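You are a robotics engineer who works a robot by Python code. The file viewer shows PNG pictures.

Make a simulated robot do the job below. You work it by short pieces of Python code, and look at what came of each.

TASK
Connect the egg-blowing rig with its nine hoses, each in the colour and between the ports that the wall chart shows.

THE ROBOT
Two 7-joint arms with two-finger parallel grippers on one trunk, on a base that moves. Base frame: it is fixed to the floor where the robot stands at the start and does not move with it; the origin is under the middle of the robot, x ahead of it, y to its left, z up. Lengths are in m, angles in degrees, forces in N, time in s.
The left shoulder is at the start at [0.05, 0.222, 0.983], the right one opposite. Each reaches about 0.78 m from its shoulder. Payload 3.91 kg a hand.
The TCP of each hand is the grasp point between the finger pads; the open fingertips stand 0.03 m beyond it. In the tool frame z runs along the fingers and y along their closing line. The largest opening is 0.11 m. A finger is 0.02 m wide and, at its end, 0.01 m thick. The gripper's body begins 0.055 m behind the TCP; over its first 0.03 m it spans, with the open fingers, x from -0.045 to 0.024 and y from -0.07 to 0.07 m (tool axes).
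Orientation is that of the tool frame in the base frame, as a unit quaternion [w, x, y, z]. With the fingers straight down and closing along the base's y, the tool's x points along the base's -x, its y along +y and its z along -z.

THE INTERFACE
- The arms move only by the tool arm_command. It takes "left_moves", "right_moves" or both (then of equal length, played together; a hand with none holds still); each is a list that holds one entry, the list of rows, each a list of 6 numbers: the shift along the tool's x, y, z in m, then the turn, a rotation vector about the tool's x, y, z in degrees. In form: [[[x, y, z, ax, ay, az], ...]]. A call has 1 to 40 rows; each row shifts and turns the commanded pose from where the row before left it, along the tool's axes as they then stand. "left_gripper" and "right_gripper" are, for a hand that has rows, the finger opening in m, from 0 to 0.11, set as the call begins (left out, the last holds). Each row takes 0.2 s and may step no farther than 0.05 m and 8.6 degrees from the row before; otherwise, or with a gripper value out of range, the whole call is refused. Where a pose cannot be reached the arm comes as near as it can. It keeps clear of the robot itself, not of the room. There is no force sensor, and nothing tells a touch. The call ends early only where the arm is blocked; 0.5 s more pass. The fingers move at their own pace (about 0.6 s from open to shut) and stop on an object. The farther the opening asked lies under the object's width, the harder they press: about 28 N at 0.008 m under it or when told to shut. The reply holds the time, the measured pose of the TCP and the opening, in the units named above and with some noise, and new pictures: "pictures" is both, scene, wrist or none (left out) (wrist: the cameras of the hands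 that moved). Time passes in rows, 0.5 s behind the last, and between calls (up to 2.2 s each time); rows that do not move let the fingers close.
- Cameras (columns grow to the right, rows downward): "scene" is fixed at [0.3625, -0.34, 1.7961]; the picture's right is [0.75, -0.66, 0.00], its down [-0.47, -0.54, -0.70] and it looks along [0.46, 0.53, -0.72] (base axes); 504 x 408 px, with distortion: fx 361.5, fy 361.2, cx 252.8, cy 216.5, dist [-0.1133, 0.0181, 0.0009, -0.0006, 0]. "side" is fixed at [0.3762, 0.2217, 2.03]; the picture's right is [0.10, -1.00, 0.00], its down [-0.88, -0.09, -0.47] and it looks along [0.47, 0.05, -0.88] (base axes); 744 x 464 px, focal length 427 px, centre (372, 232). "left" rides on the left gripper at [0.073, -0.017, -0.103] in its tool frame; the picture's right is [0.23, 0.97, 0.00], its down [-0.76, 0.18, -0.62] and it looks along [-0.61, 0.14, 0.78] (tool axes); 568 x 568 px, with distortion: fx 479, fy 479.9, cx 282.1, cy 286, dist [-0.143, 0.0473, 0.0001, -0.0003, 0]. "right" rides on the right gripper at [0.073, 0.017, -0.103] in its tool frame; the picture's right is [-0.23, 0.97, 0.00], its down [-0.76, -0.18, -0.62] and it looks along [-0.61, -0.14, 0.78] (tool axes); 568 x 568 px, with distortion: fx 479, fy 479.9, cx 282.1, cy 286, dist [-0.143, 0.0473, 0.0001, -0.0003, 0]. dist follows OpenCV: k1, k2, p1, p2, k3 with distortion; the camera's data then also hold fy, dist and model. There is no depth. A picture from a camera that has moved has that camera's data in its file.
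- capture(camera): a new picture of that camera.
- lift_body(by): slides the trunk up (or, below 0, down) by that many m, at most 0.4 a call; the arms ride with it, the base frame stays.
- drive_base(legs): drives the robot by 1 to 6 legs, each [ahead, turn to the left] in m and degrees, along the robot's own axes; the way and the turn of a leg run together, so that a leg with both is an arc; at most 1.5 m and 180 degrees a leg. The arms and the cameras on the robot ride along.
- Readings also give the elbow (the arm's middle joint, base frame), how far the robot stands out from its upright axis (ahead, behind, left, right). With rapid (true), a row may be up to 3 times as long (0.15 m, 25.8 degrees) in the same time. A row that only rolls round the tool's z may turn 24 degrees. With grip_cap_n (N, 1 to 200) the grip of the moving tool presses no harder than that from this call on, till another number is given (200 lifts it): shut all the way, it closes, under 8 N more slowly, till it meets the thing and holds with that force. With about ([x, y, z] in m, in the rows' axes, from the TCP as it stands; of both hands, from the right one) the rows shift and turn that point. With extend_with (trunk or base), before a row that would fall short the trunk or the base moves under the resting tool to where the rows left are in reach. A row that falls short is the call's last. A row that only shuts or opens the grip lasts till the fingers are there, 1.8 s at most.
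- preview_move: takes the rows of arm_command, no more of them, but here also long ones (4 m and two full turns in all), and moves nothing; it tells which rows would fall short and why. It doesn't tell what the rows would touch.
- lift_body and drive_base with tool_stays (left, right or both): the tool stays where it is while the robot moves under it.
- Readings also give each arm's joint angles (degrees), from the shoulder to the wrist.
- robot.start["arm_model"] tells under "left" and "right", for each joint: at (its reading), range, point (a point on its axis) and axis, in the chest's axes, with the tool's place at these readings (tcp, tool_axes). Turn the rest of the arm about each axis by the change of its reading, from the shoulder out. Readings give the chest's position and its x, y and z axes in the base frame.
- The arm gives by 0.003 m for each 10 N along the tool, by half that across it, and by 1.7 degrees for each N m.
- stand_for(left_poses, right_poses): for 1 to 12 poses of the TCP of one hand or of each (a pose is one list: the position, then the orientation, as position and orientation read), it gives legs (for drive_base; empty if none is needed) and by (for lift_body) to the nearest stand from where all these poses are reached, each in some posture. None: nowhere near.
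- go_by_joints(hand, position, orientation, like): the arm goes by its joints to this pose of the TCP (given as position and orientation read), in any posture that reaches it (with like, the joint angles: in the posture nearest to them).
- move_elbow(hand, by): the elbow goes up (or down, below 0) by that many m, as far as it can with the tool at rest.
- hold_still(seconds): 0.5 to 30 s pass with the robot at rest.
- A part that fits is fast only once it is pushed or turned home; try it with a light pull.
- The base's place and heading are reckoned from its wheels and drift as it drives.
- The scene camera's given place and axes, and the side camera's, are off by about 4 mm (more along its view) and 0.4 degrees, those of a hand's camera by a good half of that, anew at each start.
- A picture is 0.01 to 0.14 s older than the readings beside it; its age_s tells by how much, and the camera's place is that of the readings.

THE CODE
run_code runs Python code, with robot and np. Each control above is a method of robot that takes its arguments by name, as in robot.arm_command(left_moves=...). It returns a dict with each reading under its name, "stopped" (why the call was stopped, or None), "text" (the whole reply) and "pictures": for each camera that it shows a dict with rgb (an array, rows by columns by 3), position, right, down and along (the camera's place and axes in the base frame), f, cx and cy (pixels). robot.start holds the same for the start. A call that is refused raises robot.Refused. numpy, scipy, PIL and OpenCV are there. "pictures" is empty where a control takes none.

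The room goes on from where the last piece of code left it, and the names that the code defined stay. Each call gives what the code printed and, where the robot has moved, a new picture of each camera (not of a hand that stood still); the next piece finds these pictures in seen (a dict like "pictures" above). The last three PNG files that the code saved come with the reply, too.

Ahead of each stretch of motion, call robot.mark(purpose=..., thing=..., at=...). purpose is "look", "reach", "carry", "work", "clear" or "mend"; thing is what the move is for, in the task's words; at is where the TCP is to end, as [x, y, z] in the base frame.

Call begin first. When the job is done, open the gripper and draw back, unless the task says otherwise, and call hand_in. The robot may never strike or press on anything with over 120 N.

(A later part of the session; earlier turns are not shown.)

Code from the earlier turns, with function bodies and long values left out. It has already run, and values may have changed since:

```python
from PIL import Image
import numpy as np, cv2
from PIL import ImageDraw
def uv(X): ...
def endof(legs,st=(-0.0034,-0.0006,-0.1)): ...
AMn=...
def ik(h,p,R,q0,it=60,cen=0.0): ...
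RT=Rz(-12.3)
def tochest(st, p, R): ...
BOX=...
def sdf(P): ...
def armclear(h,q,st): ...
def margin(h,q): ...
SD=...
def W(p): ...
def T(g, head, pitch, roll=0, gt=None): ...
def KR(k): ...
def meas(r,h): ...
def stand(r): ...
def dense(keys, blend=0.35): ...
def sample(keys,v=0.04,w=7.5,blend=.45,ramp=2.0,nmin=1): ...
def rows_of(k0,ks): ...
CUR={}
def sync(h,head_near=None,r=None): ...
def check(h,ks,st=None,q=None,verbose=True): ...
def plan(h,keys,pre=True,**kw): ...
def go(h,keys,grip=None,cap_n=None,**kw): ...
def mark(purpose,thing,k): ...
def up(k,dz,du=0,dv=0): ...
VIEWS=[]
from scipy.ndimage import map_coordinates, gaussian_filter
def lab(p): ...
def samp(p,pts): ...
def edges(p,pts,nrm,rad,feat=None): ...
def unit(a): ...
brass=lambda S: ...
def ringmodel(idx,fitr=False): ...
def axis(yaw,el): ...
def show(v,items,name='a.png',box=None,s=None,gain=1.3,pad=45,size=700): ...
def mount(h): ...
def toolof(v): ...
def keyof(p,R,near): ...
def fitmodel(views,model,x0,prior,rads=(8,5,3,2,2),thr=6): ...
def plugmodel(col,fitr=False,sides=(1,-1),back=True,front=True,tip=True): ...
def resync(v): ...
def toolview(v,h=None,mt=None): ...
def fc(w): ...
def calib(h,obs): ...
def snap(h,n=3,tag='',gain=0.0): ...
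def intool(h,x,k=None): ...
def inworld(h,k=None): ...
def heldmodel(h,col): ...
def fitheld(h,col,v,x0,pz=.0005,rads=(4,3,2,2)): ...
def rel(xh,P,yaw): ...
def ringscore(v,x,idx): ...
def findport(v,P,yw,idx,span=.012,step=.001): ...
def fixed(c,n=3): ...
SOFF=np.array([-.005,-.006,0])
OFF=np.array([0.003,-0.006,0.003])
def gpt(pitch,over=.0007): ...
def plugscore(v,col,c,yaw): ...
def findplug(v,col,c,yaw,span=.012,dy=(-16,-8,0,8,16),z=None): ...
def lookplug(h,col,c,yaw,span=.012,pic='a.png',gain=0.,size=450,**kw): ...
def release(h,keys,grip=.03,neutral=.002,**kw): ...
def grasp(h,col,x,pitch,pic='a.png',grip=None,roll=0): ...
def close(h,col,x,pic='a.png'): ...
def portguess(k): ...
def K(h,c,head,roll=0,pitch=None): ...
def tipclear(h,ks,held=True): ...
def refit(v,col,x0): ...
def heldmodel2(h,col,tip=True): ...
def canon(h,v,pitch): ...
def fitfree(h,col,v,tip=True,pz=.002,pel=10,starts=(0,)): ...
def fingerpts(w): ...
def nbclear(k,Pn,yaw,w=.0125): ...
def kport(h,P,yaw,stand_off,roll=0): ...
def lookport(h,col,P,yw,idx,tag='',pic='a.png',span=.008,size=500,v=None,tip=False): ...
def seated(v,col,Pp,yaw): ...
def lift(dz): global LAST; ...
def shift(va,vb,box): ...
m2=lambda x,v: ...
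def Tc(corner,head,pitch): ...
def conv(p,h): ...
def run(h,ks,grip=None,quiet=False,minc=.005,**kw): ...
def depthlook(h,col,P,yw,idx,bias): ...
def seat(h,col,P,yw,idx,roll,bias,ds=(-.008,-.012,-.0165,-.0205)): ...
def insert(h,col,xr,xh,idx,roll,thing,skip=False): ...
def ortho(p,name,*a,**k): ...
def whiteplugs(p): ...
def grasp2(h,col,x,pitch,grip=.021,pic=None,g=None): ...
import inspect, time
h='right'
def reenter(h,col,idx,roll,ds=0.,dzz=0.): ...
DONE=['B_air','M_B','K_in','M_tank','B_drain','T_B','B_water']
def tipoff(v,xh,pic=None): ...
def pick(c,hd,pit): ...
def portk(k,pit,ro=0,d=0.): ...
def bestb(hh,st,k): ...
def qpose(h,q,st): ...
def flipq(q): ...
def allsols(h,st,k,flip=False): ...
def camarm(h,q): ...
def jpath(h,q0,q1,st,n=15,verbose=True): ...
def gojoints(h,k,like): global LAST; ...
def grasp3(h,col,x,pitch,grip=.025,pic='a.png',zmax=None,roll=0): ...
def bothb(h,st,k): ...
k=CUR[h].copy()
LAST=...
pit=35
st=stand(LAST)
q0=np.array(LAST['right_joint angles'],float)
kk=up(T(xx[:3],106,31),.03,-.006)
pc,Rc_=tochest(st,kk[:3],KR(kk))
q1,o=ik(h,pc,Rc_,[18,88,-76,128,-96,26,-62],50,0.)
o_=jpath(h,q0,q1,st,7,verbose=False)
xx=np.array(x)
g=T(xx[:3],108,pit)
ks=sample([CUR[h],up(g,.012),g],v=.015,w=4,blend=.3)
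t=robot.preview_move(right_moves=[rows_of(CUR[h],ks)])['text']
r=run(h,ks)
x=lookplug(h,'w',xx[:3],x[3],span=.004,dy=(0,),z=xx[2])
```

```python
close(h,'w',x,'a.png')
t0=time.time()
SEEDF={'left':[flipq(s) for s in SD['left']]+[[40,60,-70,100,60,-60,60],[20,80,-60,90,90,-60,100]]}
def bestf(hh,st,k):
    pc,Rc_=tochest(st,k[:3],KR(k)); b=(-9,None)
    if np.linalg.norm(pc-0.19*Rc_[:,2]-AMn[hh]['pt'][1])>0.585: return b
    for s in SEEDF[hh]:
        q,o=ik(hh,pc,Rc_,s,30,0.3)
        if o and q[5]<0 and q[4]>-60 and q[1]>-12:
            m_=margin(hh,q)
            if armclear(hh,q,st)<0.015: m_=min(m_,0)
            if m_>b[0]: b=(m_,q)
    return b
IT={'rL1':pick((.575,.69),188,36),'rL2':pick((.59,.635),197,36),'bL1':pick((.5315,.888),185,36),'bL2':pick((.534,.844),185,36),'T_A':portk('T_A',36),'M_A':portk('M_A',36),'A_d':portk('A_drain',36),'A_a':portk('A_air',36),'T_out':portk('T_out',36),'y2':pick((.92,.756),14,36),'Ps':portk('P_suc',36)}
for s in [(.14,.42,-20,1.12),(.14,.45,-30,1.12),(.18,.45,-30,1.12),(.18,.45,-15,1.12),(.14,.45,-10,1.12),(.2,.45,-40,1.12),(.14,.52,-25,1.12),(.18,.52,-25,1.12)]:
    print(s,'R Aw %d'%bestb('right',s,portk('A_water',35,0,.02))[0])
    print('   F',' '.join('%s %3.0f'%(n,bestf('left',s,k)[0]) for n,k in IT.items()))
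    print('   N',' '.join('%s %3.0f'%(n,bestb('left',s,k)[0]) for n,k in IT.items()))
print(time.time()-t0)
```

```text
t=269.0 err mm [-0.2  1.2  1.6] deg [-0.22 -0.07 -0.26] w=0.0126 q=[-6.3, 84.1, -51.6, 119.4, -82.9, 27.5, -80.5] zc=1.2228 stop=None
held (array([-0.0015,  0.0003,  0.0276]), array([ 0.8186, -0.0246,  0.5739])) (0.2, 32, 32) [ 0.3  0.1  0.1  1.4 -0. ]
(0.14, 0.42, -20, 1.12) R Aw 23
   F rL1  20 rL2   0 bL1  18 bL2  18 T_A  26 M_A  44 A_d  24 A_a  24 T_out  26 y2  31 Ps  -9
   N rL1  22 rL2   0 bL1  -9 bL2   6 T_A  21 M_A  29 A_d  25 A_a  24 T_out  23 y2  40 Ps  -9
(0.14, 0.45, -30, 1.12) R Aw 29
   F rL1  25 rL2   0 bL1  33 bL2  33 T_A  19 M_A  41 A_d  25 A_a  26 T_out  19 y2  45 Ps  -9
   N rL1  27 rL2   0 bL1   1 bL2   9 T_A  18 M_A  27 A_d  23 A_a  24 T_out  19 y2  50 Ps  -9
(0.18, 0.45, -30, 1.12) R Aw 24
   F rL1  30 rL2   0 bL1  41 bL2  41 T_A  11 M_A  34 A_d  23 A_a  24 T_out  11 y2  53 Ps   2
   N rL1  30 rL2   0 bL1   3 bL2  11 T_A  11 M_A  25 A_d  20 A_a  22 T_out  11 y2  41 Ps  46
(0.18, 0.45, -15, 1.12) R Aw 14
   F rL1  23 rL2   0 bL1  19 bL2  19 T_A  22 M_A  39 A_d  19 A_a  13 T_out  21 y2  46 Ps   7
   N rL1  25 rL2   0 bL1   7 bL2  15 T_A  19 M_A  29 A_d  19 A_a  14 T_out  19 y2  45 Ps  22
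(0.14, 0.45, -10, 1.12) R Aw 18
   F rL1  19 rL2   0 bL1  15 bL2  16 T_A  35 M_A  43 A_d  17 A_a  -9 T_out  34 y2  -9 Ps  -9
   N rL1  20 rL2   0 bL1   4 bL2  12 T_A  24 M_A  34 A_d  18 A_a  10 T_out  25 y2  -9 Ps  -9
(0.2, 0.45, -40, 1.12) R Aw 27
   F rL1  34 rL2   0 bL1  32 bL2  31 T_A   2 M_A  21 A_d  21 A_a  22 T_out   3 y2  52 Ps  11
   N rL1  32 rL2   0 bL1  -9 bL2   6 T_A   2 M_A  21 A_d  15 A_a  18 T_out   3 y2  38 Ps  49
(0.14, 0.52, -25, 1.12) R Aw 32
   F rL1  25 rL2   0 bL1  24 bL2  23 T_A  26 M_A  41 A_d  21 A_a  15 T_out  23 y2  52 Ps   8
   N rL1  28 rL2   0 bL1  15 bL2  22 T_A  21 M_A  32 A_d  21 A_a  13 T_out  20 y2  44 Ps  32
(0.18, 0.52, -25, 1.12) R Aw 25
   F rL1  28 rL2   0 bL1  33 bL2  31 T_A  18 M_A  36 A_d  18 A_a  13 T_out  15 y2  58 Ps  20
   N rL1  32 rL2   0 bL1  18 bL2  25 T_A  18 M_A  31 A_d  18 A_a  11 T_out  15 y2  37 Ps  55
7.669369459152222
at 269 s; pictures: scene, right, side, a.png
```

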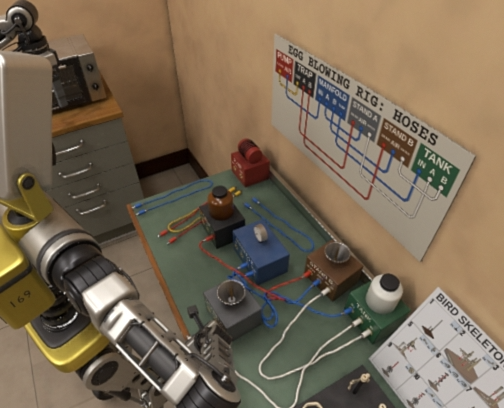

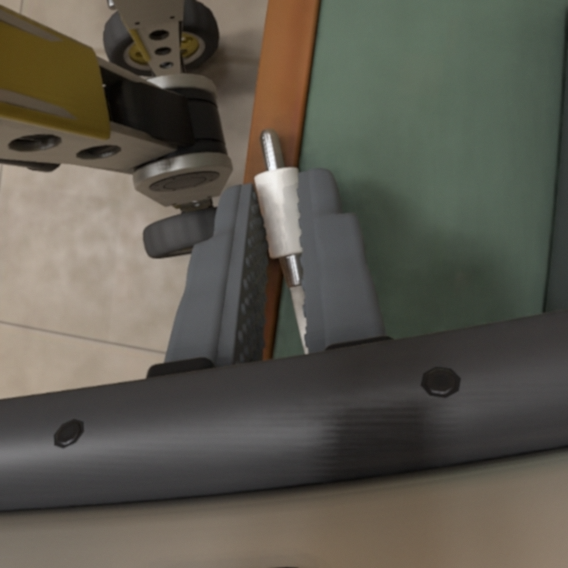

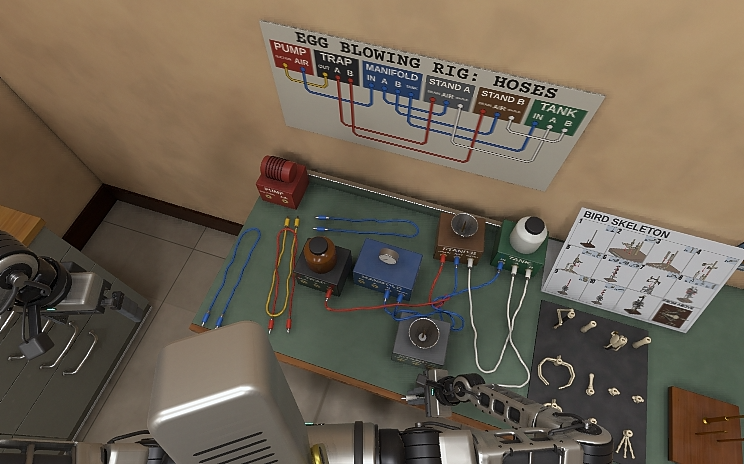

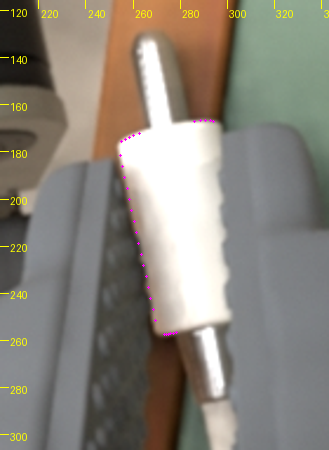

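```python
kh=K(h,[.492,.222,.835],104); st=stand(LAST)
ks=plan(h,[up(CUR[h],.02,-.003),kh],v=.02,w=4); q=check(h,ks,verbose=False)
legs=[[0,-45],[-.10,0]]
for f in np.linspace(0,2,9):
    l=[[0,-45*min(f,1)],[-.10*max(f-1,0),0]]; e=endof(l,st[:3]); q=check(h,[kh,kh],e+(st[3],),q)
s2=e+(1.13,); print(s2); q=check(h,[kh,kh],s2,q)
P,yw=portguess('A_water'); kp=kport(h,P,yw,.014,0)
ks_=sample([kh,K(h,[.515,.215,.838],50),kp,kport(h,P,yw,-.023,0)],v=.03,w=12)
for k in ks_: q=check(h,[k],s2,q)
```

```text
rows 5 hand (np.float64(0.014), 'A:body', 0) arm 0.070 margin 16 bad [] q [ -7.  98. -55. 128. -67.  18. -89.]
preview: every row is in reach
rows 2 hand (np.float64(0.033), 'A:body', 0) arm 0.119 margin 16 bad [] q [ -6.  98. -56. 128. -67.  19. -89.]
rows 2 hand (np.float64(0.033), 'A:body', 0) arm 0.119 margin 21 bad [] q [ -3.  80. -40. 123. -87.  45. -74.]
rows 2 hand (np.float64(0.033), 'A:body', 0) arm 0.119 margin 27 bad [] q [ 11.  61. -41. 117. -95.  68. -73.]
rows 2 hand (np.float64(0.033), 'A:body', 0) arm 0.119 margin 35 bad [] q [ 25.  46. -50. 108. -98.  79. -75.]
rows 2 hand (np.float64(0.033), 'A:body', 0) arm 0.119 margin 30 bad [] q [ 37.  33. -60.  99. -98.  84. -79.]
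rows 2 hand (np.float64(0.033), 'A:body', 0) arm 0.119 margin 31 bad [] q [ 42.  32. -63.  93. -95.  82. -81.]
rows 2 hand (np.float64(0.033), 'A:body', 0) arm 0.119 margin 32 bad [] q [ 46.  30. -66.  86. -92.  82. -84.]
rows 2 hand (np.float64(0.033), 'A:body', 0) arm 0.119 margin 33 bad [] q [ 50.  28. -68.  79. -89.  82. -88.]
rows 2 hand (np.float64(0.033), 'A:body', 0) arm 0.119 margin 33 bad [] q [ 54.  25. -70.  71. -86.  82. -92.]
(np.float64(0.13777600163955214), np.float64(0.45343881051914264), np.float64(-25.710006013334986), 1.13)
rows 2 hand (np.float64(0.033), 'A:body', 0) arm 0.119 margin 27 bad [] q [ 63.  29. -70.  82. -79.  87. -82.]
rows 1 hand (np.float64(0.036), 'A:body', 0) arm 0.122 margin 31 bad [] q [ 63.  31. -72.  84. -79.  84. -79.]
rows 1 hand (np.float64(0.043), 'A:body', 0) arm 0.130 margin 37 bad [] q [ 63.  34. -72.  88. -80.  78. -71.]
rows 1 hand (np.float64(0.05), 'A:body', 0) arm 0.141 margin 44 bad [] q [ 62.  37. -72.  93. -83.  71. -59.]
rows 1 hand (np.float64(0.056), 'A:body', 0) arm 0.150 margin 46 bad [] q [ 61.  40. -73.  98. -88.  65. -45.]
rows 1 hand (np.float64(0.061), 'A:body', 0) arm 0.157 margin 41 bad [] q [ 60.  42. -74. 103. -95.  60. -30.]
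rows 1 hand (np.float64(0.066), 'A:body', 0) arm 0.162 margin 37 bad [] q [  60.   43.  -75.  107. -105.   56.  -13.]
rows 1 hand (np.float64(0.067), 'A:body', 0) arm 0.163 margin 34 bad [] q [  60.   42.  -76.  110. -116.   56.    5.]
rows 1 hand (np.float64(0.067), 'A:body', 0) arm 0.162 margin 32 bad [] q [  59.   41.  -77.  112. -127.   59.   22.]
rows 1 hand (np.float64(0.066), 'A:body', 0) arm 0.155 margin 27 bad [] q [  58.   38.  -77.  113. -137.   64.   38.]
rows 1 hand (np.float64(0.058), 'A:body', 0) arm 0.140 margin 21 bad [] q [  58.   34.  -79.  111. -143.   69.   50.]
rows 1 hand (np.float64(0.036), 'A:body', 0) arm 0.120 margin 23 bad [] q [  61.   31.  -80.  106. -141.   67.   51.]
rows 1 hand (np.float64(0.027), 'A:body', 0) arm 0.112 margin 24 bad [] q [  63.   29.  -82.  103. -140.   66.   51.]
at 269 s; pictures: scene, side
```

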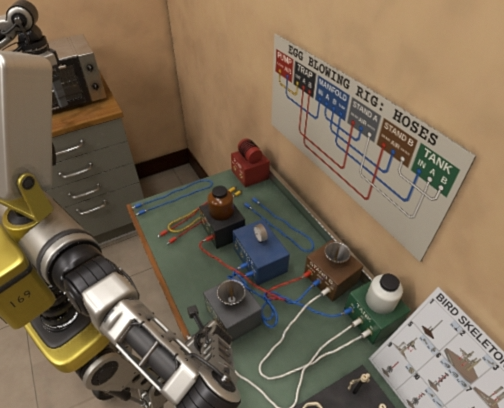

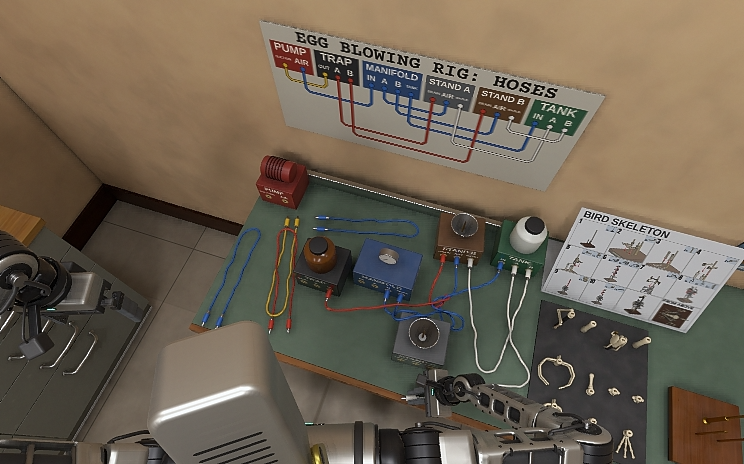

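```python
kh=K(h,[.492,.235,.818],104)
ks=plan(h,[kh],v=.015,w=4)
mark('carry','white hose plug to Stand A WATER',kp)
r=run(h,ks)
v_before=snap(h)
LAST=robot.drive_base(legs=[[0,-45],[-.10,0]],tool_stays='right'); print(LAST['text'][:600])
print(stand(LAST),meas(LAST,h)[0]-CUR[h][:3],LAST['right_joint angles'],LAST['stopped'])
```

```text
rows 5 hand (np.float64(0.015), 'A:body', 0) arm 0.069 margin 18 bad [] q [ -7.  92. -54. 126. -79.  20. -79.]
preview: every row is in reach
t=270.3 err mm [0.8 0.8 1.6] deg [0.16 0.3  0.17] w=0.0125 q=[-8.1, 92.2, -52.7, 125.8, -78.6, 20.5, -79.1] zc=1.2228 stop=None
time: 279.4
left_position: [0.6299, 0.4765, 1.3762]
left_orientation: [0.0, 0.327, 0.945, 0.001]
left_gripper_width: 0.11
left_joint angles: [1.3, 132.3, 40.9, 97.4, -36.7, 114.4, -144.4]
left_elbow: [0.5473, 0.719, 1.4341]
right_position: [0.5302, 0.1137, 0.8422]
right_orientation: [-0.214, 0.664, 0.684, 0.212]
right_gripper_width: 0.0125
right_joint angles: [46.0, 20.2, -59.4, 69.8, -96.9, 86.2, -92.6]
right_elbow: [0.2466, 0.0129, 1.0332]
trunk travel left (down, up): [-0.465, 0.017]
robot x, y, heading: [0.2325, 0.4185, -38.0]
stands out: [0.547, 0.293, 0.508, 0.384]
chest position: [0.230
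(np.float64(0.13686898548633503), np.float64(0.4552062508489327), np.float64(-25.869454972908006), np.float64(1.2236)) [-0.0014  0.0033  0.0007] [46.0, 20.2, -59.4, 69.8, -96.9, 86.2, -92.6] None
at 279 s; pictures: scene, right, left, side
```

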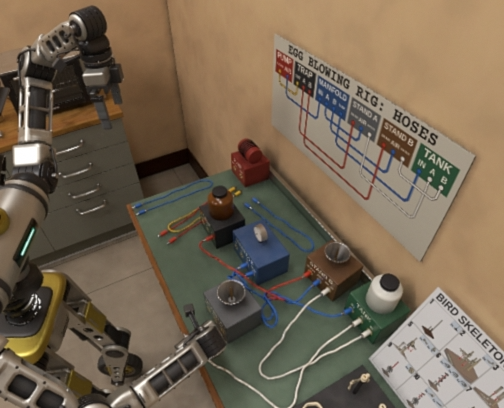

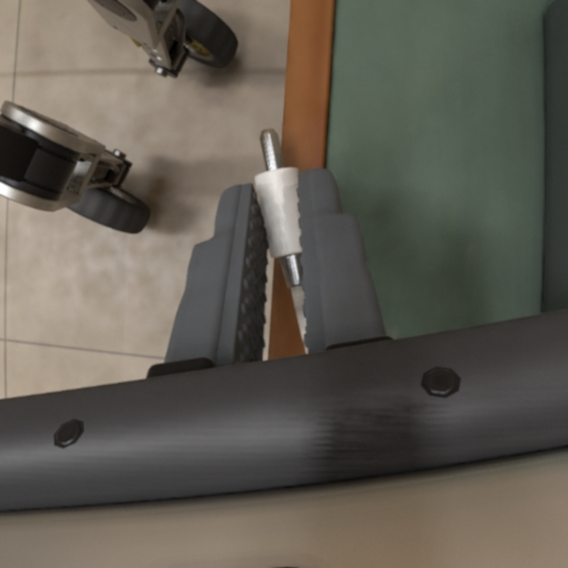

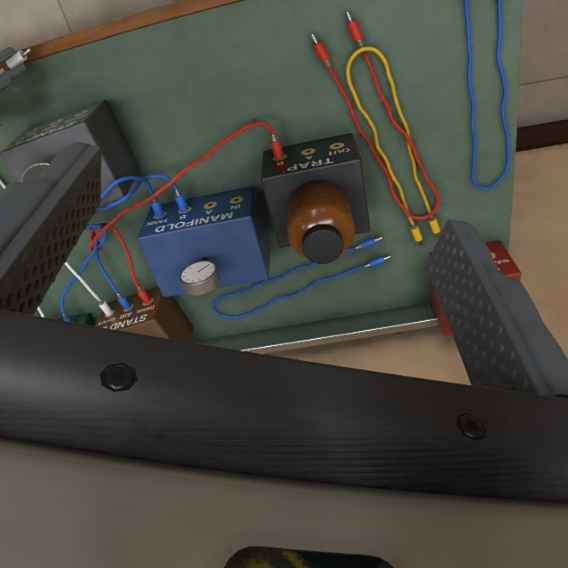

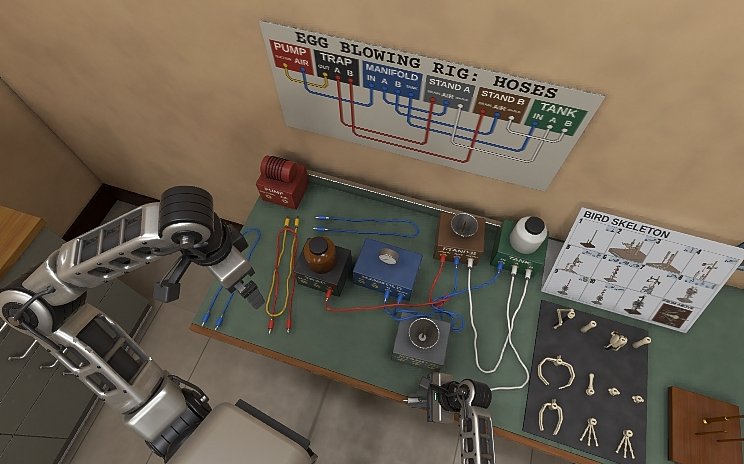

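```python
LAST=robot.lift_body(by=-.09,tool_stays='right'); print(stand(LAST),meas(LAST,h)[0]-CUR[h][:3],LAST['right_joint angles'],LAST['stopped'])
sync('right'); sync('left',[154,0,0]); print(CUR)
v=snap('right'); 
for vv,pxs in ((v_before,None),(v,None)):
    ortho(vv,None,u0=.44,u1=.62,v0=.17,v1=.36,s=3000,z=.7825).save('a.png' if vv is v_before else 'b.png')
vl=snap('left'); ortho(vl,'c.png',u0=.44,u1=1.1,v0=.1,v1=.98,s=1400,z=.789)
for k,idx in (('T_A',[-1,0,1]),('M_A',[-2,-1,0,1])):
    P_,yw_=portguess(k); print(k,P_,findport(vl,P_,yw_,idx,span=.02,step=.002))
```

```text
(np.float64(0.1374801976368633), np.float64(0.45615831161750087), np.float64(-25.869454972908006), np.float64(1.1336)) [-0.0004  0.0015  0.0008] [51.4, 23.6, -55.9, 81.5, -92.4, 94.0, -81.6] None
{'right': array([  0.4948,   0.2223,   0.8423, 103.8946,  35.0709,  -0.3339]), 'left': array([  0.5128,   0.5993,   1.2866, 154.1255,   0.0375,  -0.1083])}
T_A [0.7139 0.5923 0.8235] (array([ 0.7156,  0.5948,  0.8219, -0.5188]), (0.16, 112, 120))
M_A [0.7674 0.4267 0.8235] (array([ 0.7679,  0.4294,  0.8227, -0.6124]), (0.18, 134, 160))
at 282 s; pictures: scene, left, side, a.png, b.png, c.png
```

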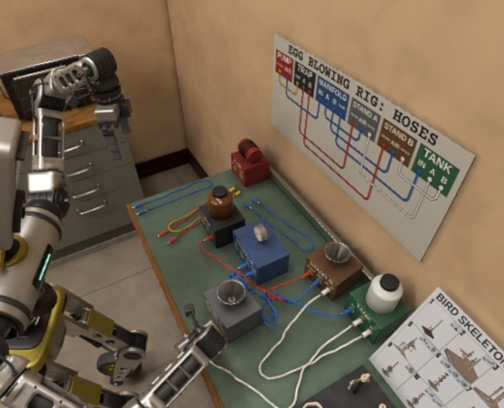

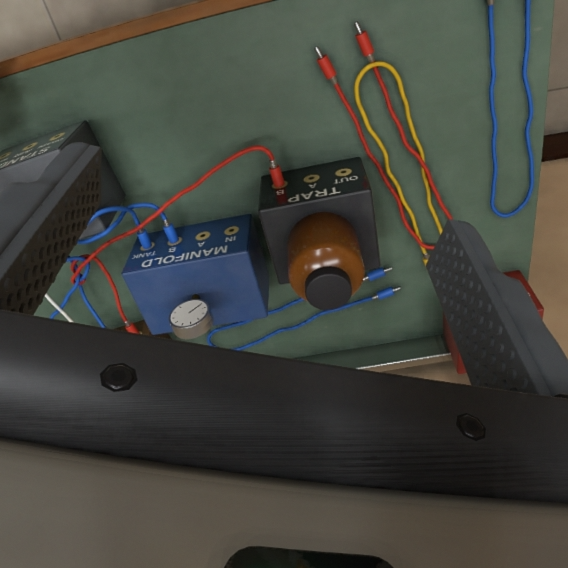

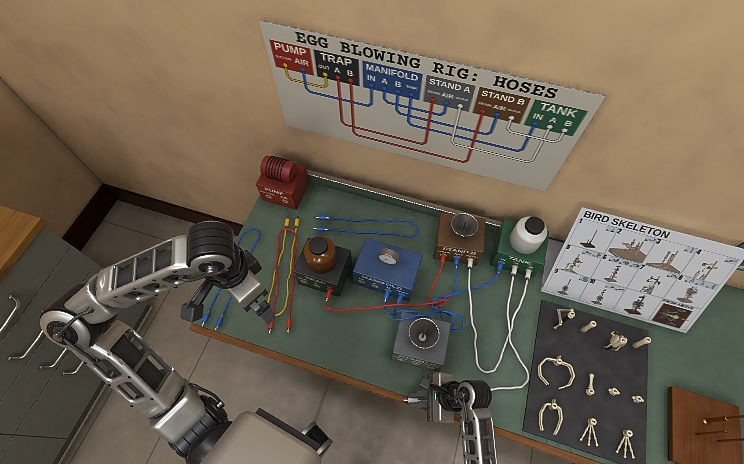

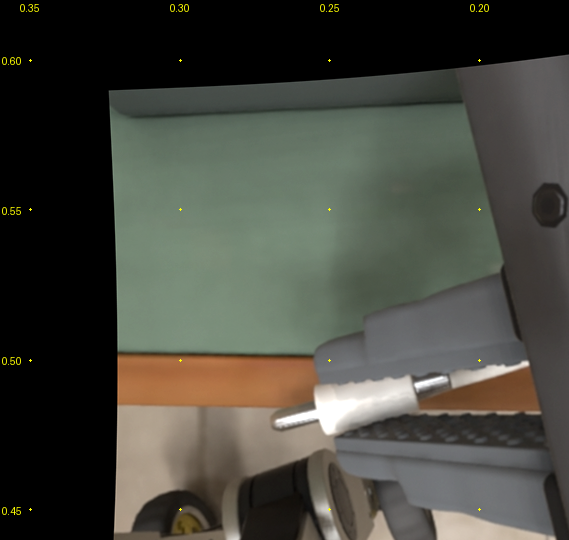

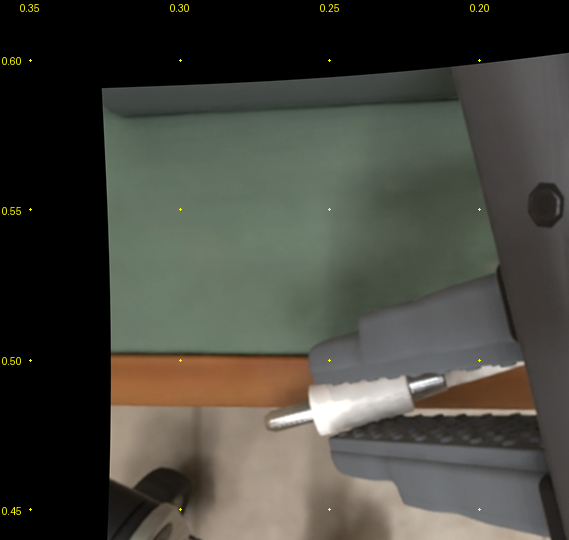

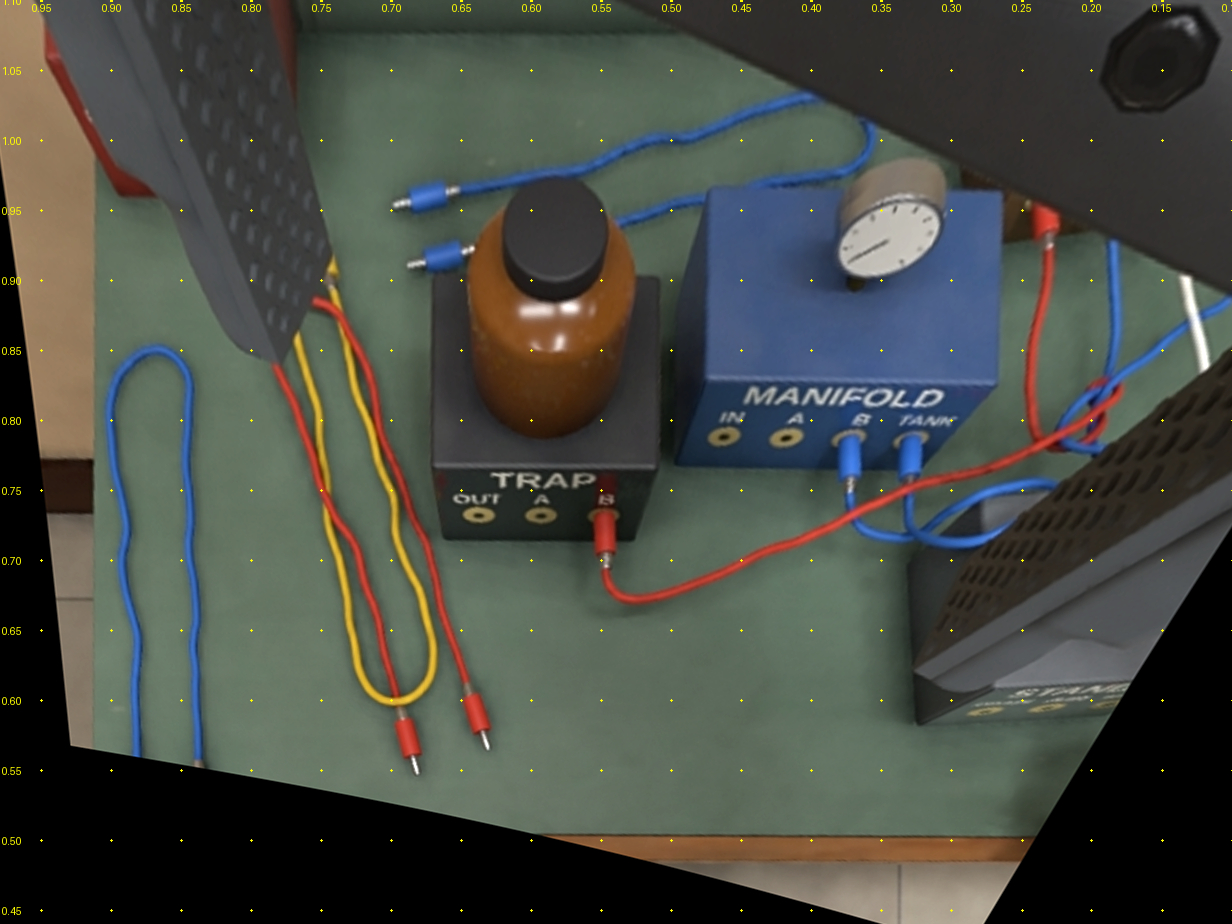

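```python
OFF=OFF+np.array([.0005,.0025,0]); SOFF=SOFF+np.array([.0025,.0035,0])
P,yw=portguess('A_water'); ro=0; kp=kport(h,P,yw,.014,ro)
ks=plan(h,[K(h,[.505,.222,.832],60),K(h,[.525,.212,.826],15),kp],v=.025,w=6.5); tipclear(h,ks)
t=robot.preview_move(right_moves=[rows_of(CUR[h],list(ks)+[kport(h,P,yw,-.023,ro)])])['text']; assert t.startswith('every'),t
r=run(h,ks)
v=snap(h,gain=.7); print(v['err'])
xr,xh=lookport(h,'w',P,yw,[0,1,2],tip=True); print(tipoff(VIEWS[-1],xh))
```

```text
rows 18 hand (np.float64(0.032), 'A:body', 0) arm 0.104 margin 19 bad [] q [  54.   33.  -74.  112. -145.   71.   48.]
preview: every row is in reach
fingers/plug (0.016, 'A', 17)
t=285.4 err mm [-0.2  1.4 -1. ] deg [-0.19 -0.18 -0.07] w=0.0126 q=[33.9, 23.7, -50.9, 111.5, -155.0, 81.3, 30.8] zc=1.1336 stop=None
[-0.0001  0.0006 -0.0002 -0.0252  0.2595 -0.2295]
  free fit [-0.1 -0.   0.5 -0.8  3.2] (0.22, 40, 41)
port [0.5861 0.2118 0.8245 2.9617] (0.08, 110, 120) plug moved [-0.2  0.1  0.  -0.2  0. ] (0.15, 35, 41) tip rel [-14.     1.88  -0.92] yaw/el rel -0.2 0.2 err [-0.   0.1 -0. ]
(array([-0.06,  2.85]), np.float64(0.07))
at 288 s; pictures: scene, right, side, a.png
```

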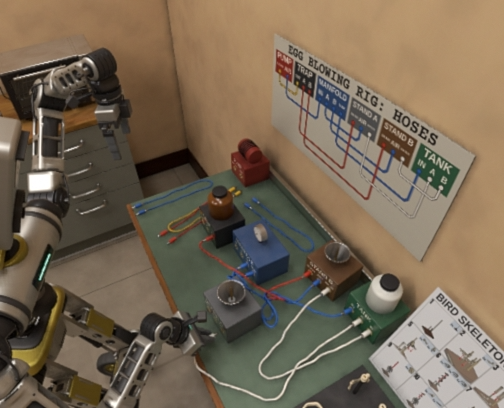

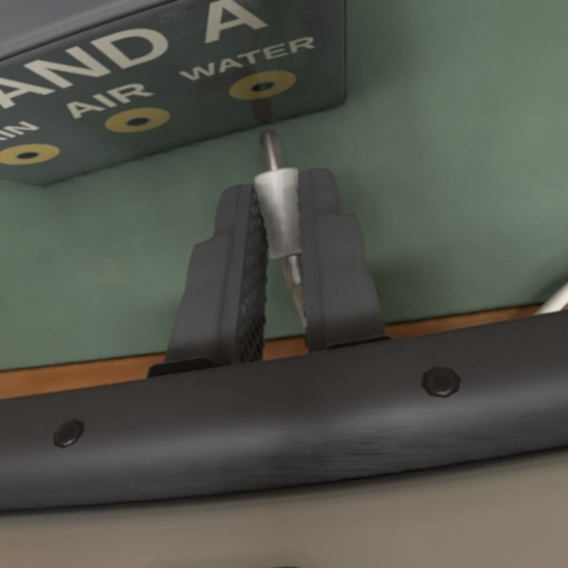

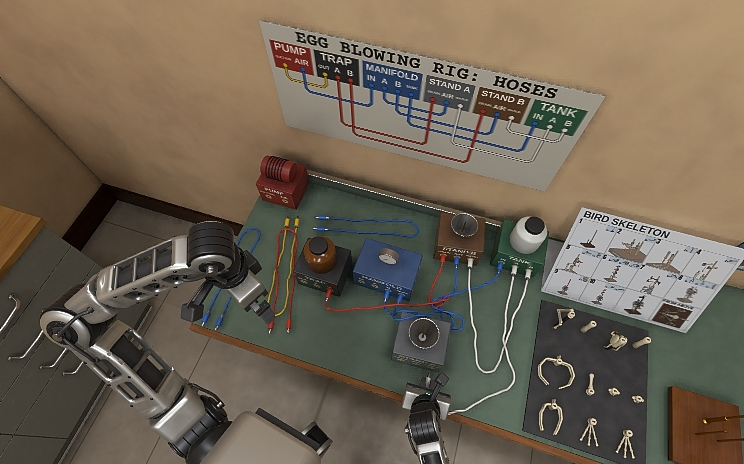

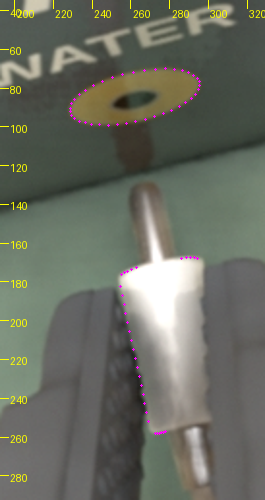

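```python
ok=insert(h,'w',xr,xh,[0,1,2],ro,'white hose plug into Stand A WATER')
```

```text
free fit [ 0.   0.  -0.3  0.3 -1.2] (0.15, 31, 32)
port [0.5877 0.2118 0.8248 3.1476] (0.12, 112, 120) plug moved [-0.  -0.  -0.   0.2  0. ] (0.18, 31, 32) tip rel [-3.53  0.19  0.24] yaw/el rel -0.0 0.0 err [-1.7  0.  -0.9]
  free fit [ 0.  -0.  -0.2 -0.3  0.7] (0.17, 31, 32)
port [0.5926 0.2122 0.8253 3.1187] (0.3, 88, 120) plug moved [ 0.  -0.1 -0.1 -0.4  0. ] (0.21, 31, 32) tip rel [-0.41 -0.35  0.1 ] yaw/el rel -0.5 0.0 err [-5.8 -0.2 -0.6]
NOT IN
at 290 s; pictures: scene, right, side, a.png
```

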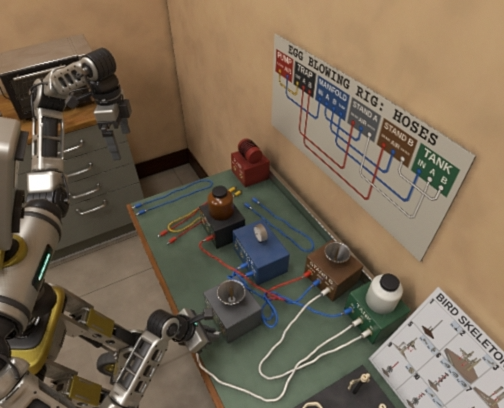

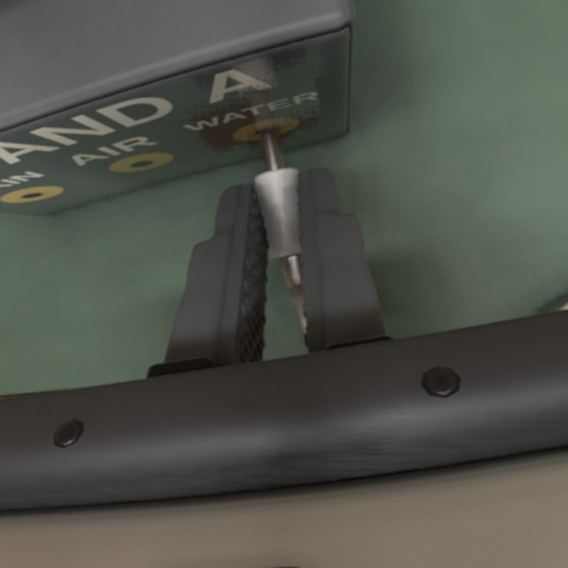

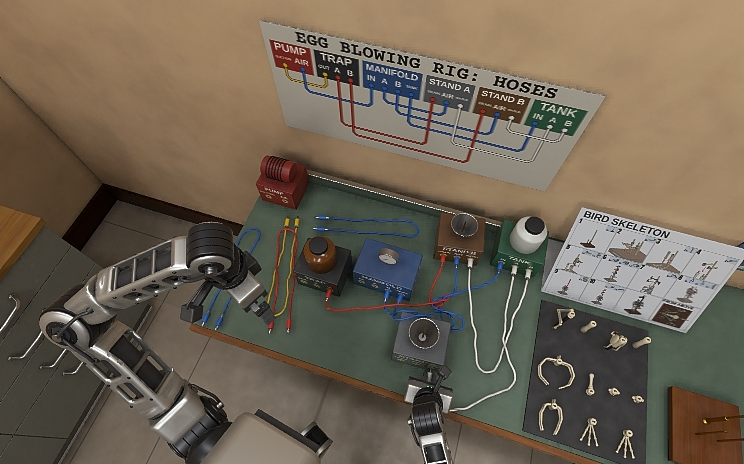

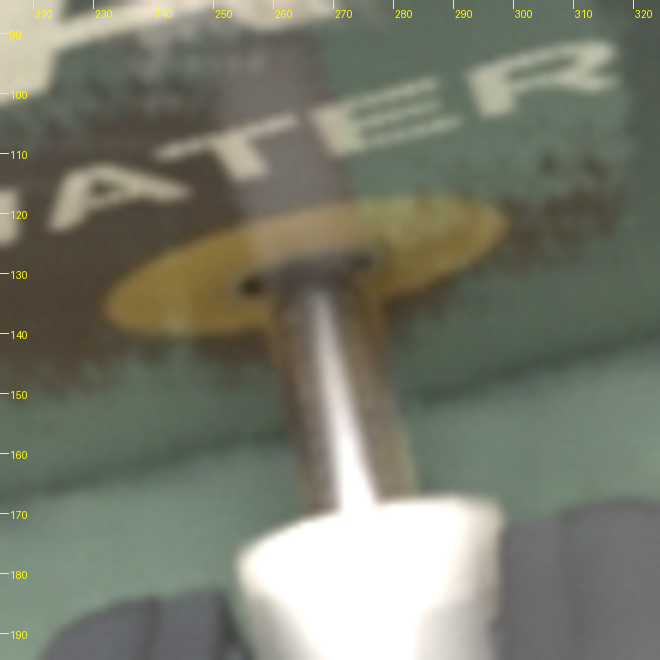

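```python
ok=reenter(h,'w',[0,1,2],0,ds=.0002,dzz=.0015)
```

```text
free fit [ 0.1 -0.1  0.  -0.2  1.5] (0.2, 30, 32)
port [0.5894 0.212  0.8242 3.2337] (0.23, 99, 120) plug moved [ 0.  -0.1 -0.  -0.2  0. ] (0.21, 30, 32) tip rel [ 2.79 -0.1   2.74] yaw/el rel -0.4 0.0 err [-3.4 -0.1 -0.9]
depth 13.07 (coarse 13.2) [-0.25  2.67] (0.53, 73, 120) slip -0.3 lag 7.1 err [-6.8 -0.4 -1. ]
depth 12.82 (coarse 13.2) [-0.18  2.43] (0.34, 92, 120) slip -0.3 lag -1.6 err [ 0.8  0.2 -1.1]
HOLDS 13.07 12.82
at 293 s; pictures: scene, right, side, a.png
```

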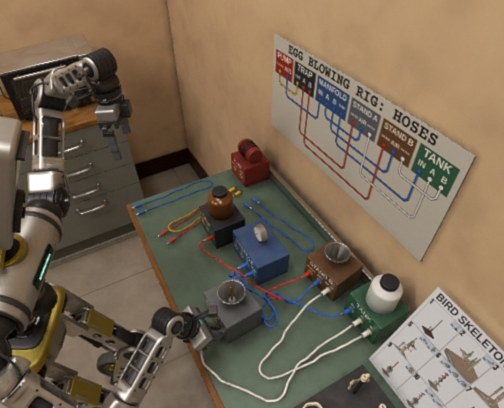

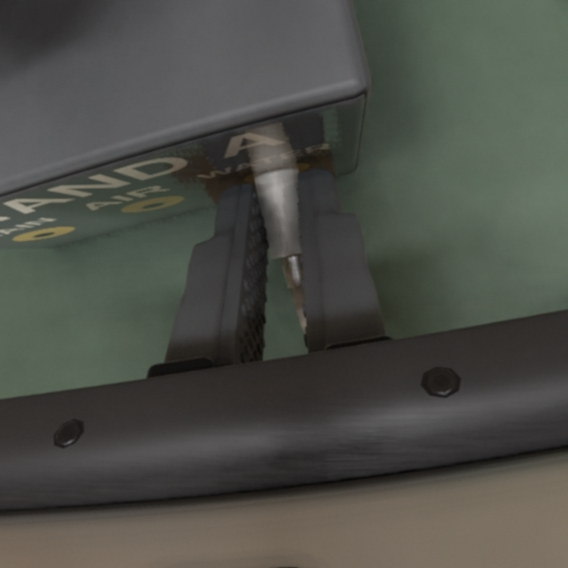

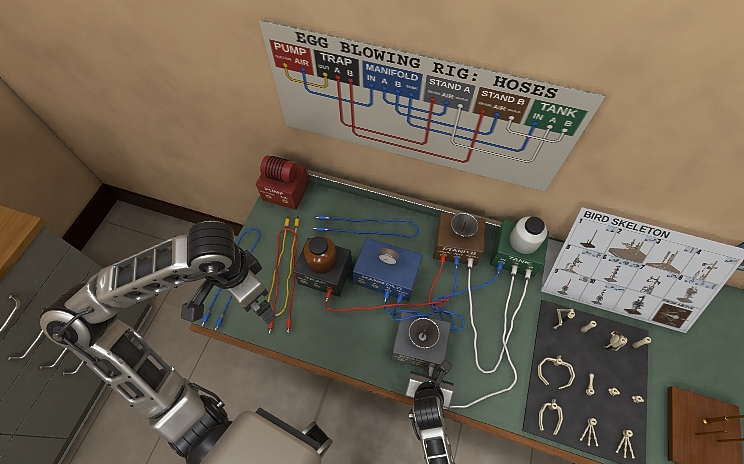

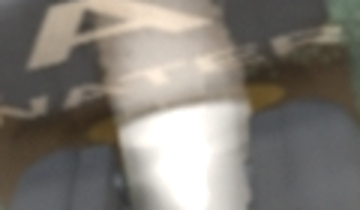

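```python
DONE.append('A_water')
from scipy.interpolate import splprep, splev
NS=40; LP=.05
def mkhose(pl):   # polyline from ferrule end to ferrule end, with tips first/last
    pl=np.array(pl,float); mid=pl[1:-1]; tck,_=splprep(mid.T,s=0,k=3); d=np.array(splev(np.linspace(0,1,600),tck)).T
    S=np.r_[0,np.cumsum(np.linalg.norm(np.diff(d,axis=0),axis=1))]; s=np.linspace(0,S[-1],NS+1); X=np.c_[np.interp(s,S,d[:,0]),np.interp(s,S,d[:,1])]
    t0=X[0]+unit(pl[0]-X[0])*LP; t1=X[-1]+unit(pl[-1]-X[-1])*LP
    X=np.vstack([t0,X,t1]); return np.c_[X,np.full(len(X),.785)]
sm=lambda P:[(1.12-y/1200+SOFF[0],.96-x/1200+SOFF[1]) for x,y in P]
lm=lambda P:[(1.1-y/1400,.98-x/1400) for x,y in P]
HS={'WF':mkhose(np.array([(.521,.205),(.520,.255),(.516,.30),(.509,.365),(.505,.41),(.507,.445),(.500,.48),(.498,.515),(.505,.54),(.522,.551),(.542,.543),(.554,.51),(.557,.46),(.558,.415),(.553,.38),(.558,.32),(.563,.257),(.566,.207)])+SOFF[:2]),
 'RL':mkhose(lm([(417,773),(402,710),(388,665),(376,612),(362,570),(353,545),(333,512),(318,475),(298,420),(283,375),(274,340),(281,308),(305,297),(330,305),(352,345),(370,380),(380,425),(398,475),(418,520),(432,565),(441,615),(458,660),(468,685),(488,749)])),
 'Y':mkhose(sm([(198,222),(211,275),(220,300),(232,350),(243,395),(243,440),(251,490),(263,530),(268,580),(280,612),(305,626),(330,618),(340,590),(333,550),(320,515),(308,470),(292,420),(280,365),(262,315),(253,268),(238,213)])),
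 'BL':mkhose(sm([(87,735),(84,680),(80,620),(83,575),(70,510),(73,465),(65,420),(60,370),(68,335),(97,319),(122,333),(131,375),(128,430),(130,490),(136,545),(134,600),(137,676),(140,733)])),
 'BB':mkhose(sm([(305,195),(358,182),(420,168),(470,160),(510,143),(548,135),(600,118),(660,100),(695,103),(716,125),(712,155),(675,166),(620,176),(560,192),(500,207),(440,220),(372,234),(317,247)]))}
for k,X in HS.items(): print(k,np.linalg.norm(np.diff(X[1:-1],axis=0),axis=1).sum())
def cr(a,b): return np.stack([a[1]*b[2]-a[2]*b[1],a[2]*b[0]-a[0]*b[2],a[0]*b[1]-a[1]*b[0]])
def qmul(a,b): return np.stack([a[0]*b[0]-a[1]*b[1]-a[2]*b[2]-a[3]*b[3],a[0]*b[1]+a[1]*b[0]+a[2]*b[3]-a[3]*b[2],a[0]*b[2]-a[1]*b[3]+a[2]*b[0]+a[3]*b[1],a[0]*b[3]+a[1]*b[2]-a[2]*b[1]+a[3]*b[0]])
def qrot(q,v): t=2*cr(q[1:],v); return v+q[0]*t+cr(q[1:],t)
CJ=np.array([1,-1,-1,-1.],np.float32).reshape(4,1,1,1)
SBOX=[(cu+OFF[0],cv_+OFF[1],hu,hv,np.radians(yw_),top+OFF[2]) for k,(cu,cv_,hu,hv,yw_,top) in BOX.items() if k in 'PTMBKA']+[(.70,-.264,.19,.2,0,.7875)]
class Sim:
    def __init__(s,names,B=1,EI=1e-4,mu=.3,mp=.005,gj=.8):
        s.names=names; s.B=B; H=len(names); f=np.float32; X=np.array([HS[n] for n in names]); s.H=H
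        d=np.diff(X,axis=1); l=np.linalg.norm(d,axis=2); a=np.unwrap(np.arctan2(d[...,1],d[...,0]),axis=1)
        q=np.stack([np.cos(a/2),0*a,0*a,np.sin(a/2)]); s.q=np.repeat(q[:,None],B,1).astype(f); s.x=np.repeat(X.transpose(2,0,1)[:,None],B,1).astype(f); s.l=l[None].astype(f)
        s.r0=qmul(s.q[...,:-1]*CJ,s.q[...,1:])*CJ; s.v=0*s.x; s.w=np.zeros((3,)+s.q.shape[1:],f)
        bc=lambda z:(np.zeros(B)+z).reshape(B,1,1).astype(f)
        lv=np.minimum(s.l[...,1:],s.l[...,:-1]); s.kb=np.stack([bc(EI)*bc(gj)/lv,bc(EI)/lv,bc(EI)/lv]); s.mu=bc(mu)
        m=np.full((B,H,NS+3),.02*.0153,f); m[...,0]=bc(mp)[...,0]*.5; m[...,-1]=m[...,0]; m[...,1]=m[...,0]; m[...,-2]=m[...,0]; s.m=m
        s.J=np.full((B,H,NS+2),9e-8,f); s.J[...,[0,-1]]=8e-7; s.rad=np.full(NS+3,.0025,f); s.rad[[0,1,-2,-1]]=.0055
        s.x[2]=.7825+s.rad; s.fix={}; s.hist=[]; s.t=0
    def pairs(s):
        c=(s.x[...,1:]+s.x[...,:-1])/2; n=NS+2; c=c.reshape(3,s.B,-1); l=np.broadcast_to(s.l,(s.B,s.H,n)).reshape(s.B,-1)
        D=np.sqrt(((c[...,None]-c[:,:,None])**2).sum(0))-(l[...,None]+l[:,None])/2
        i=np.arange(s.H*n); ok=(i[:,None]<i[None])&~((i[:,None]//n==i[None]//n)&(i[None]-i[:,None]<4))
        b,I,J=np.nonzero((D<.014)&ok); s.pi=b*s.H*(n+1)+I//n*(n+1)+I%n; s.pj=b*s.H*(n+1)+J//n*(n+1)+J%n
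        rs=np.full(n+1,.003,np.float32); rs[[0,n-1]]=.006; s.pr=rs[I%n]+rs[J%n]
    def run(s,T_,drive=None,dt=5e-4):   # drive: {(hose,end):f(t)->(tip xyz[3,B], q[4,B])}
        drive=drive or {}; n=int(T_/dt); S=3.5
        for it in range(n):
            if it%30==0:
                s.pairs(); D={k:f(it*dt) for k,f in drive.items()}; D2={k:f((it+30)*dt) for k,f in drive.items()}
                near=[]
                for cu,cv_,hu,hv,yw_,top in SBOX:
                    ii=np.nonzero(((np.abs(s.x[0]-cu)<hu+.03)&(np.abs(s.x[1]-cv_)<hv+.03)).ravel())[0]
                    near.append(np.c_[ii,np.tile([cu,cv_,hu,hv,np.cos(yw_),np.sin(yw_),top],(len(ii),1))])
                near=np.vstack(near); ni=near[:,0].astype(int); nb=near[:,1:].T.astype(np.float32); nr=s.rad[ni%(NS+3)]+.001
            x,q=s.x,s.q
            d3=np.stack([1-2*(q[2]**2+q[3]**2),2*(q[1]*q[2]+q[0]*q[3]),2*(q[1]*q[3]-q[0]*q[2])]); e=x[...,1:]-x[...,:-1]; dv=s.v[...,1:]-s.v[...,:-1]
            nf=S*(e/s.l-d3)+.02*(dv-cr(s.w,d3*s.l)); F=np.zeros_like(x); F[...,:-1]+=nf; F[...,1:]-=nf; F[2]-=s.m*9.81
            Tq=cr(d3*s.l,nf); r=qmul(qmul(q[...,:-1]*CJ,q[...,1:]),s.r0); M=qrot(q[...,:-1],2*r[1:]*s.kb)+3e-5*(s.w[...,1:]-s.w[...,:-1]); Tq[...,:-1]+=M; Tq[...,1:]-=M
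            Ff=F.reshape(3,-1); xf=x.reshape(3,-1); vf=s.v.reshape(3,-1)
            if len(ni):
                a=xf[0,ni]-nb[0]; b=xf[1,ni]-nb[1]; A=a*nb[4]+b*nb[5]; Bq=-a*nb[5]+b*nb[4]; dd=np.stack([np.abs(A)-nb[2]-nr,np.abs(Bq)-nb[3]-nr,xf[2,ni]-nb[6]-nr]); k=dd.argmax(0); pen=np.maximum(-dd.max(0),0)*150
                fa=pen*(k==0)*np.sign(A); fb=pen*(k==1)*np.sign(Bq); Ff[0,ni]+=fa*nb[4]-fb*nb[5]; Ff[1,ni]+=fa*nb[5]+fb*nb[4]; Ff[2,ni]+=pen*(k==2)
            if len(s.pi):
                p1=xf[:,s.pi]; d1=xf[:,s.pi+1]-p1; p2=xf[:,s.pj]; d2=xf[:,s.pj+1]-p2; rr=p1-p2
                a=(d1*d1).sum(0); e_=(d2*d2).sum(0); f_=(d2*rr).sum(0); c=(d1*rr).sum(0); b=(d1*d2).sum(0)
                u=np.clip((b*f_-c*e_)/(a*e_-b*b+1e-12),0,1); t=np.clip((b*u+f_)/e_,0,1); u=np.clip((b*t-c)/a,0,1)
                w=rr+d1*u-d2*t; dist=np.sqrt((w*w).sum(0))+1e-7; on=np.nonzero(dist<s.pr)[0]
                if len(on):
                    pi,pj,u,t=s.pi[on],s.pj[on],u[on],t[on]; N=(s.pr[on]-dist[on])*60; vr=vf[:,pi]*(1-u)+vf[:,pi+1]*u-vf[:,pj]*(1-t)-vf[:,pj+1]*t
                    fc=w[:,on]/dist[on]*N-vr*np.minimum(.3*N/(np.sqrt((vr*vr).sum(0))+1e-5),.1)
                    idx=np.r_[pi,pi+1,pj,pj+1]; wt=np.r_[1-u,u,t-1,-t]
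                    for j in range(3): np.add.at(Ff[j],idx,np.tile(fc[j],4)*wt)
            v=s.v+dt*F/s.m; v*=1-dt*2.5
            du=.4835-x[0]; dvv=x[1]-.925; dz=x[2]-.7825-s.rad; ontab=(du<0)&(dvv<0)&(dz>-.004)
            need=np.where(ontab,np.maximum(-(dz*.3/dt+v[2]),0)*(dz<0),0); v[2]+=need; sp=np.sqrt(v[0]**2+v[1]**2)+1e-9; k=np.maximum(1-s.mu*need/sp,0); v[0]*=k; v[1]*=k
            side=(du<0)&(dvv<0)&(dz<=-.004)&(dz>-.04); v[0]-=side*(du>dvv)*(-du)*150*dt/s.m; v[1]+=side*(du<=dvv)*(-dvv)*150*dt/s.m
            s.v=v; s.x=x+dt*v; s.w=(s.w+dt*Tq/s.J)*(1-dt*8); q=q+qmul(np.concatenate([0*s.w[:1],s.w])*(dt/2),q); s.q=q/np.sqrt((q*q).sum(0))
            fr_=(it%30+1)/30
            for k in list(D)+[k for k in s.fix if k not in D]:
                if k in D: s.fix[k]=tuple(a+(b-a)*fr_ for a,b in zip(D[k],D2[k]))
                tip,back,qq=s.fix[k]; hI,en=k; i0,i1=(0,1) if en==0 else (-1,-2)
                s.x[:,:,hI,i0]=tip; s.x[:,:,hI,i1]=back; s.v[:,:,hI,[i0,i1]]=0; s.q[:,:,hI,i0]=qq; s.w[:,:,hI,i0]=0
        s.t+=T_; s.hist.append(s.x.copy())
    def plug(s,hI,en):
        i0,i1=(0,1) if en==0 else (-1,-2); a=s.x[:,:,hI,i0]-s.x[:,:,hI,i1]; c=s.x[:,:,hI,i0]-a*(.0264/LP)
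        return np.c_[c.T,np.degrees(np.arctan2(a[1],a[0])),np.degrees(np.arcsin(a[2]/np.linalg.norm(a,axis=0)))]
    def mover(s,hI,en,paths,T_):   # paths: per batch list of (u,v,z,heading) of plug centre; starts from present pose
        P0=s.plug(hI,en); i0=0 if en==0 else -1; q0=s.q[:,:,hI,i0].copy(); tr=[]
        if np.ndim(paths[0])==1: paths=[paths]*s.B
        for b,p in enumerate(paths):
            p=np.array(p,float); st_=P0[b,:4].copy(); st_[3]+=360*np.round((p[0,3]-st_[3])/360); K_=np.vstack([st_,p]); ds=np.maximum(np.linalg.norm(np.diff(K_[:,:3],axis=0),axis=1),np.abs(np.diff(K_[:,3]))*.0012)+1e-6; S_=np.r_[0,np.cumsum(ds)]
            tr.append(gaussian_filter(np.array([np.interp(np.clip(np.linspace(-.03,1.03,200),0,1)*S_[-1],S_,K_[:,j]) for j in range(4)]),(0,2),mode='nearest'))
        tr=np.array(tr); el=np.radians(P0[:,4]); h0=np.radians(tr[:,3,0])
        def f(t):
            z=min(t/T_,1)*199; i=min(int(z),198); k=tr[:,:,i]+(tr[:,:,i+1]-tr[:,:,i])*(z-i); hd=np.radians(k[:,3]); e=el*max(0,1-t/.2); a=np.stack([np.cos(hd)*np.cos(e),np.sin(hd)*np.cos(e),np.sin(e)])
            da=(hd-h0)/2; de=(el-e)/2; qq=qmul(np.stack([np.cos(da),0*da,0*da,np.sin(da)]),qmul(np.stack([np.cos(de),-np.sin(h0)*np.sin(de),np.cos(h0)*np.sin(de),0*de]),q0))
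            return k[:,:3].T+a*.0264,k[:,:3].T-a*(LP-.0264),qq
        return f
    def carry(s,hI,en,paths,T_,rest=.4): s.run(T_+rest,{(hI,en):s.mover(hI,en,paths,T_)})
COLS={'WF':(255,255,255),'RL':(230,50,40),'Y':(240,210,30),'BL':(60,120,255),'BB':(60,170,255)}
def drawsim(s,frames,name,box=(.3,1.1,-.15,1.0),sc=330,labels=None,bs=None):
    u0,u1,v0,v1=box; W_,H_=int((v1-v0)*sc),int((u1-u0)*sc); bs=range(s.B) if bs is None else bs; cells=[(b,f) for b in bs for f in frames]; nc=len(frames) if len(frames)>1 else min(4,len(cells))
    if len(frames)==2: nc=4
    im=Image.new('RGB',(W_*nc,H_*int(np.ceil(len(cells)/nc))),(20,20,20))
    for n,(b,f) in enumerate(cells):
        c=Image.new('RGB',(W_-2,H_-2),(90,80,70)); d=ImageDraw.Draw(c); px=lambda u,v:((v1-v)*sc,(u1-u)*sc)
        d.rectangle([px(1.1,.925),px(.4835,-.5)],fill=(70,100,75))
        for cu,cv_,hu,hv,yw_,top in SBOX: d.polygon([px(cu+a*hu*np.cos(yw_)-b_*hv*np.sin(yw_),cv_+a*hu*np.sin(yw_)+b_*hv*np.cos(yw_)) for a,b_ in((1,1),(1,-1),(-1,-1),(-1,1))],fill=(45,45,45))
        X=s.hist[f][:,b]; segs=sorted([(X[2,hI,i]+X[2,hI,i+1],hI,i) for hI in range(s.H) for i in range(NS+2)])
        for z,hI,i in segs:
            col=COLS[s.names[hI]]; k=1 if z>1.555 else .55
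            d.line([px(*X[:2,hI,i]),px(*X[:2,hI,i+1])],fill=tuple(int(a*k) for a in col),width=5 if i in(0,NS+1) else 2)
        d.text((3,3),(str(labels[b]) if labels else str(b))+' f%d'%f,fill=(255,255,0)); im.paste(c,(n%nc*W_,n//nc*H_))
    im.save(name)
t0=time.time(); s=Sim(['WF'],B=2); s.run(.2); print(time.time()-t0, s.plug(0,0))
```

```text
WF 0.6201718155123992
RL 0.632970150913756
Y 0.6393287118176376
BL 0.6321429649770538
BB 0.6349140965940879
0.1836717128753662 [[  0.518    0.229    0.788  -88.8391   0.    ]
 [  0.518    0.229    0.788  -88.8391   0.    ]]
at 293 s; pictures: none, as the robot has not moved
```

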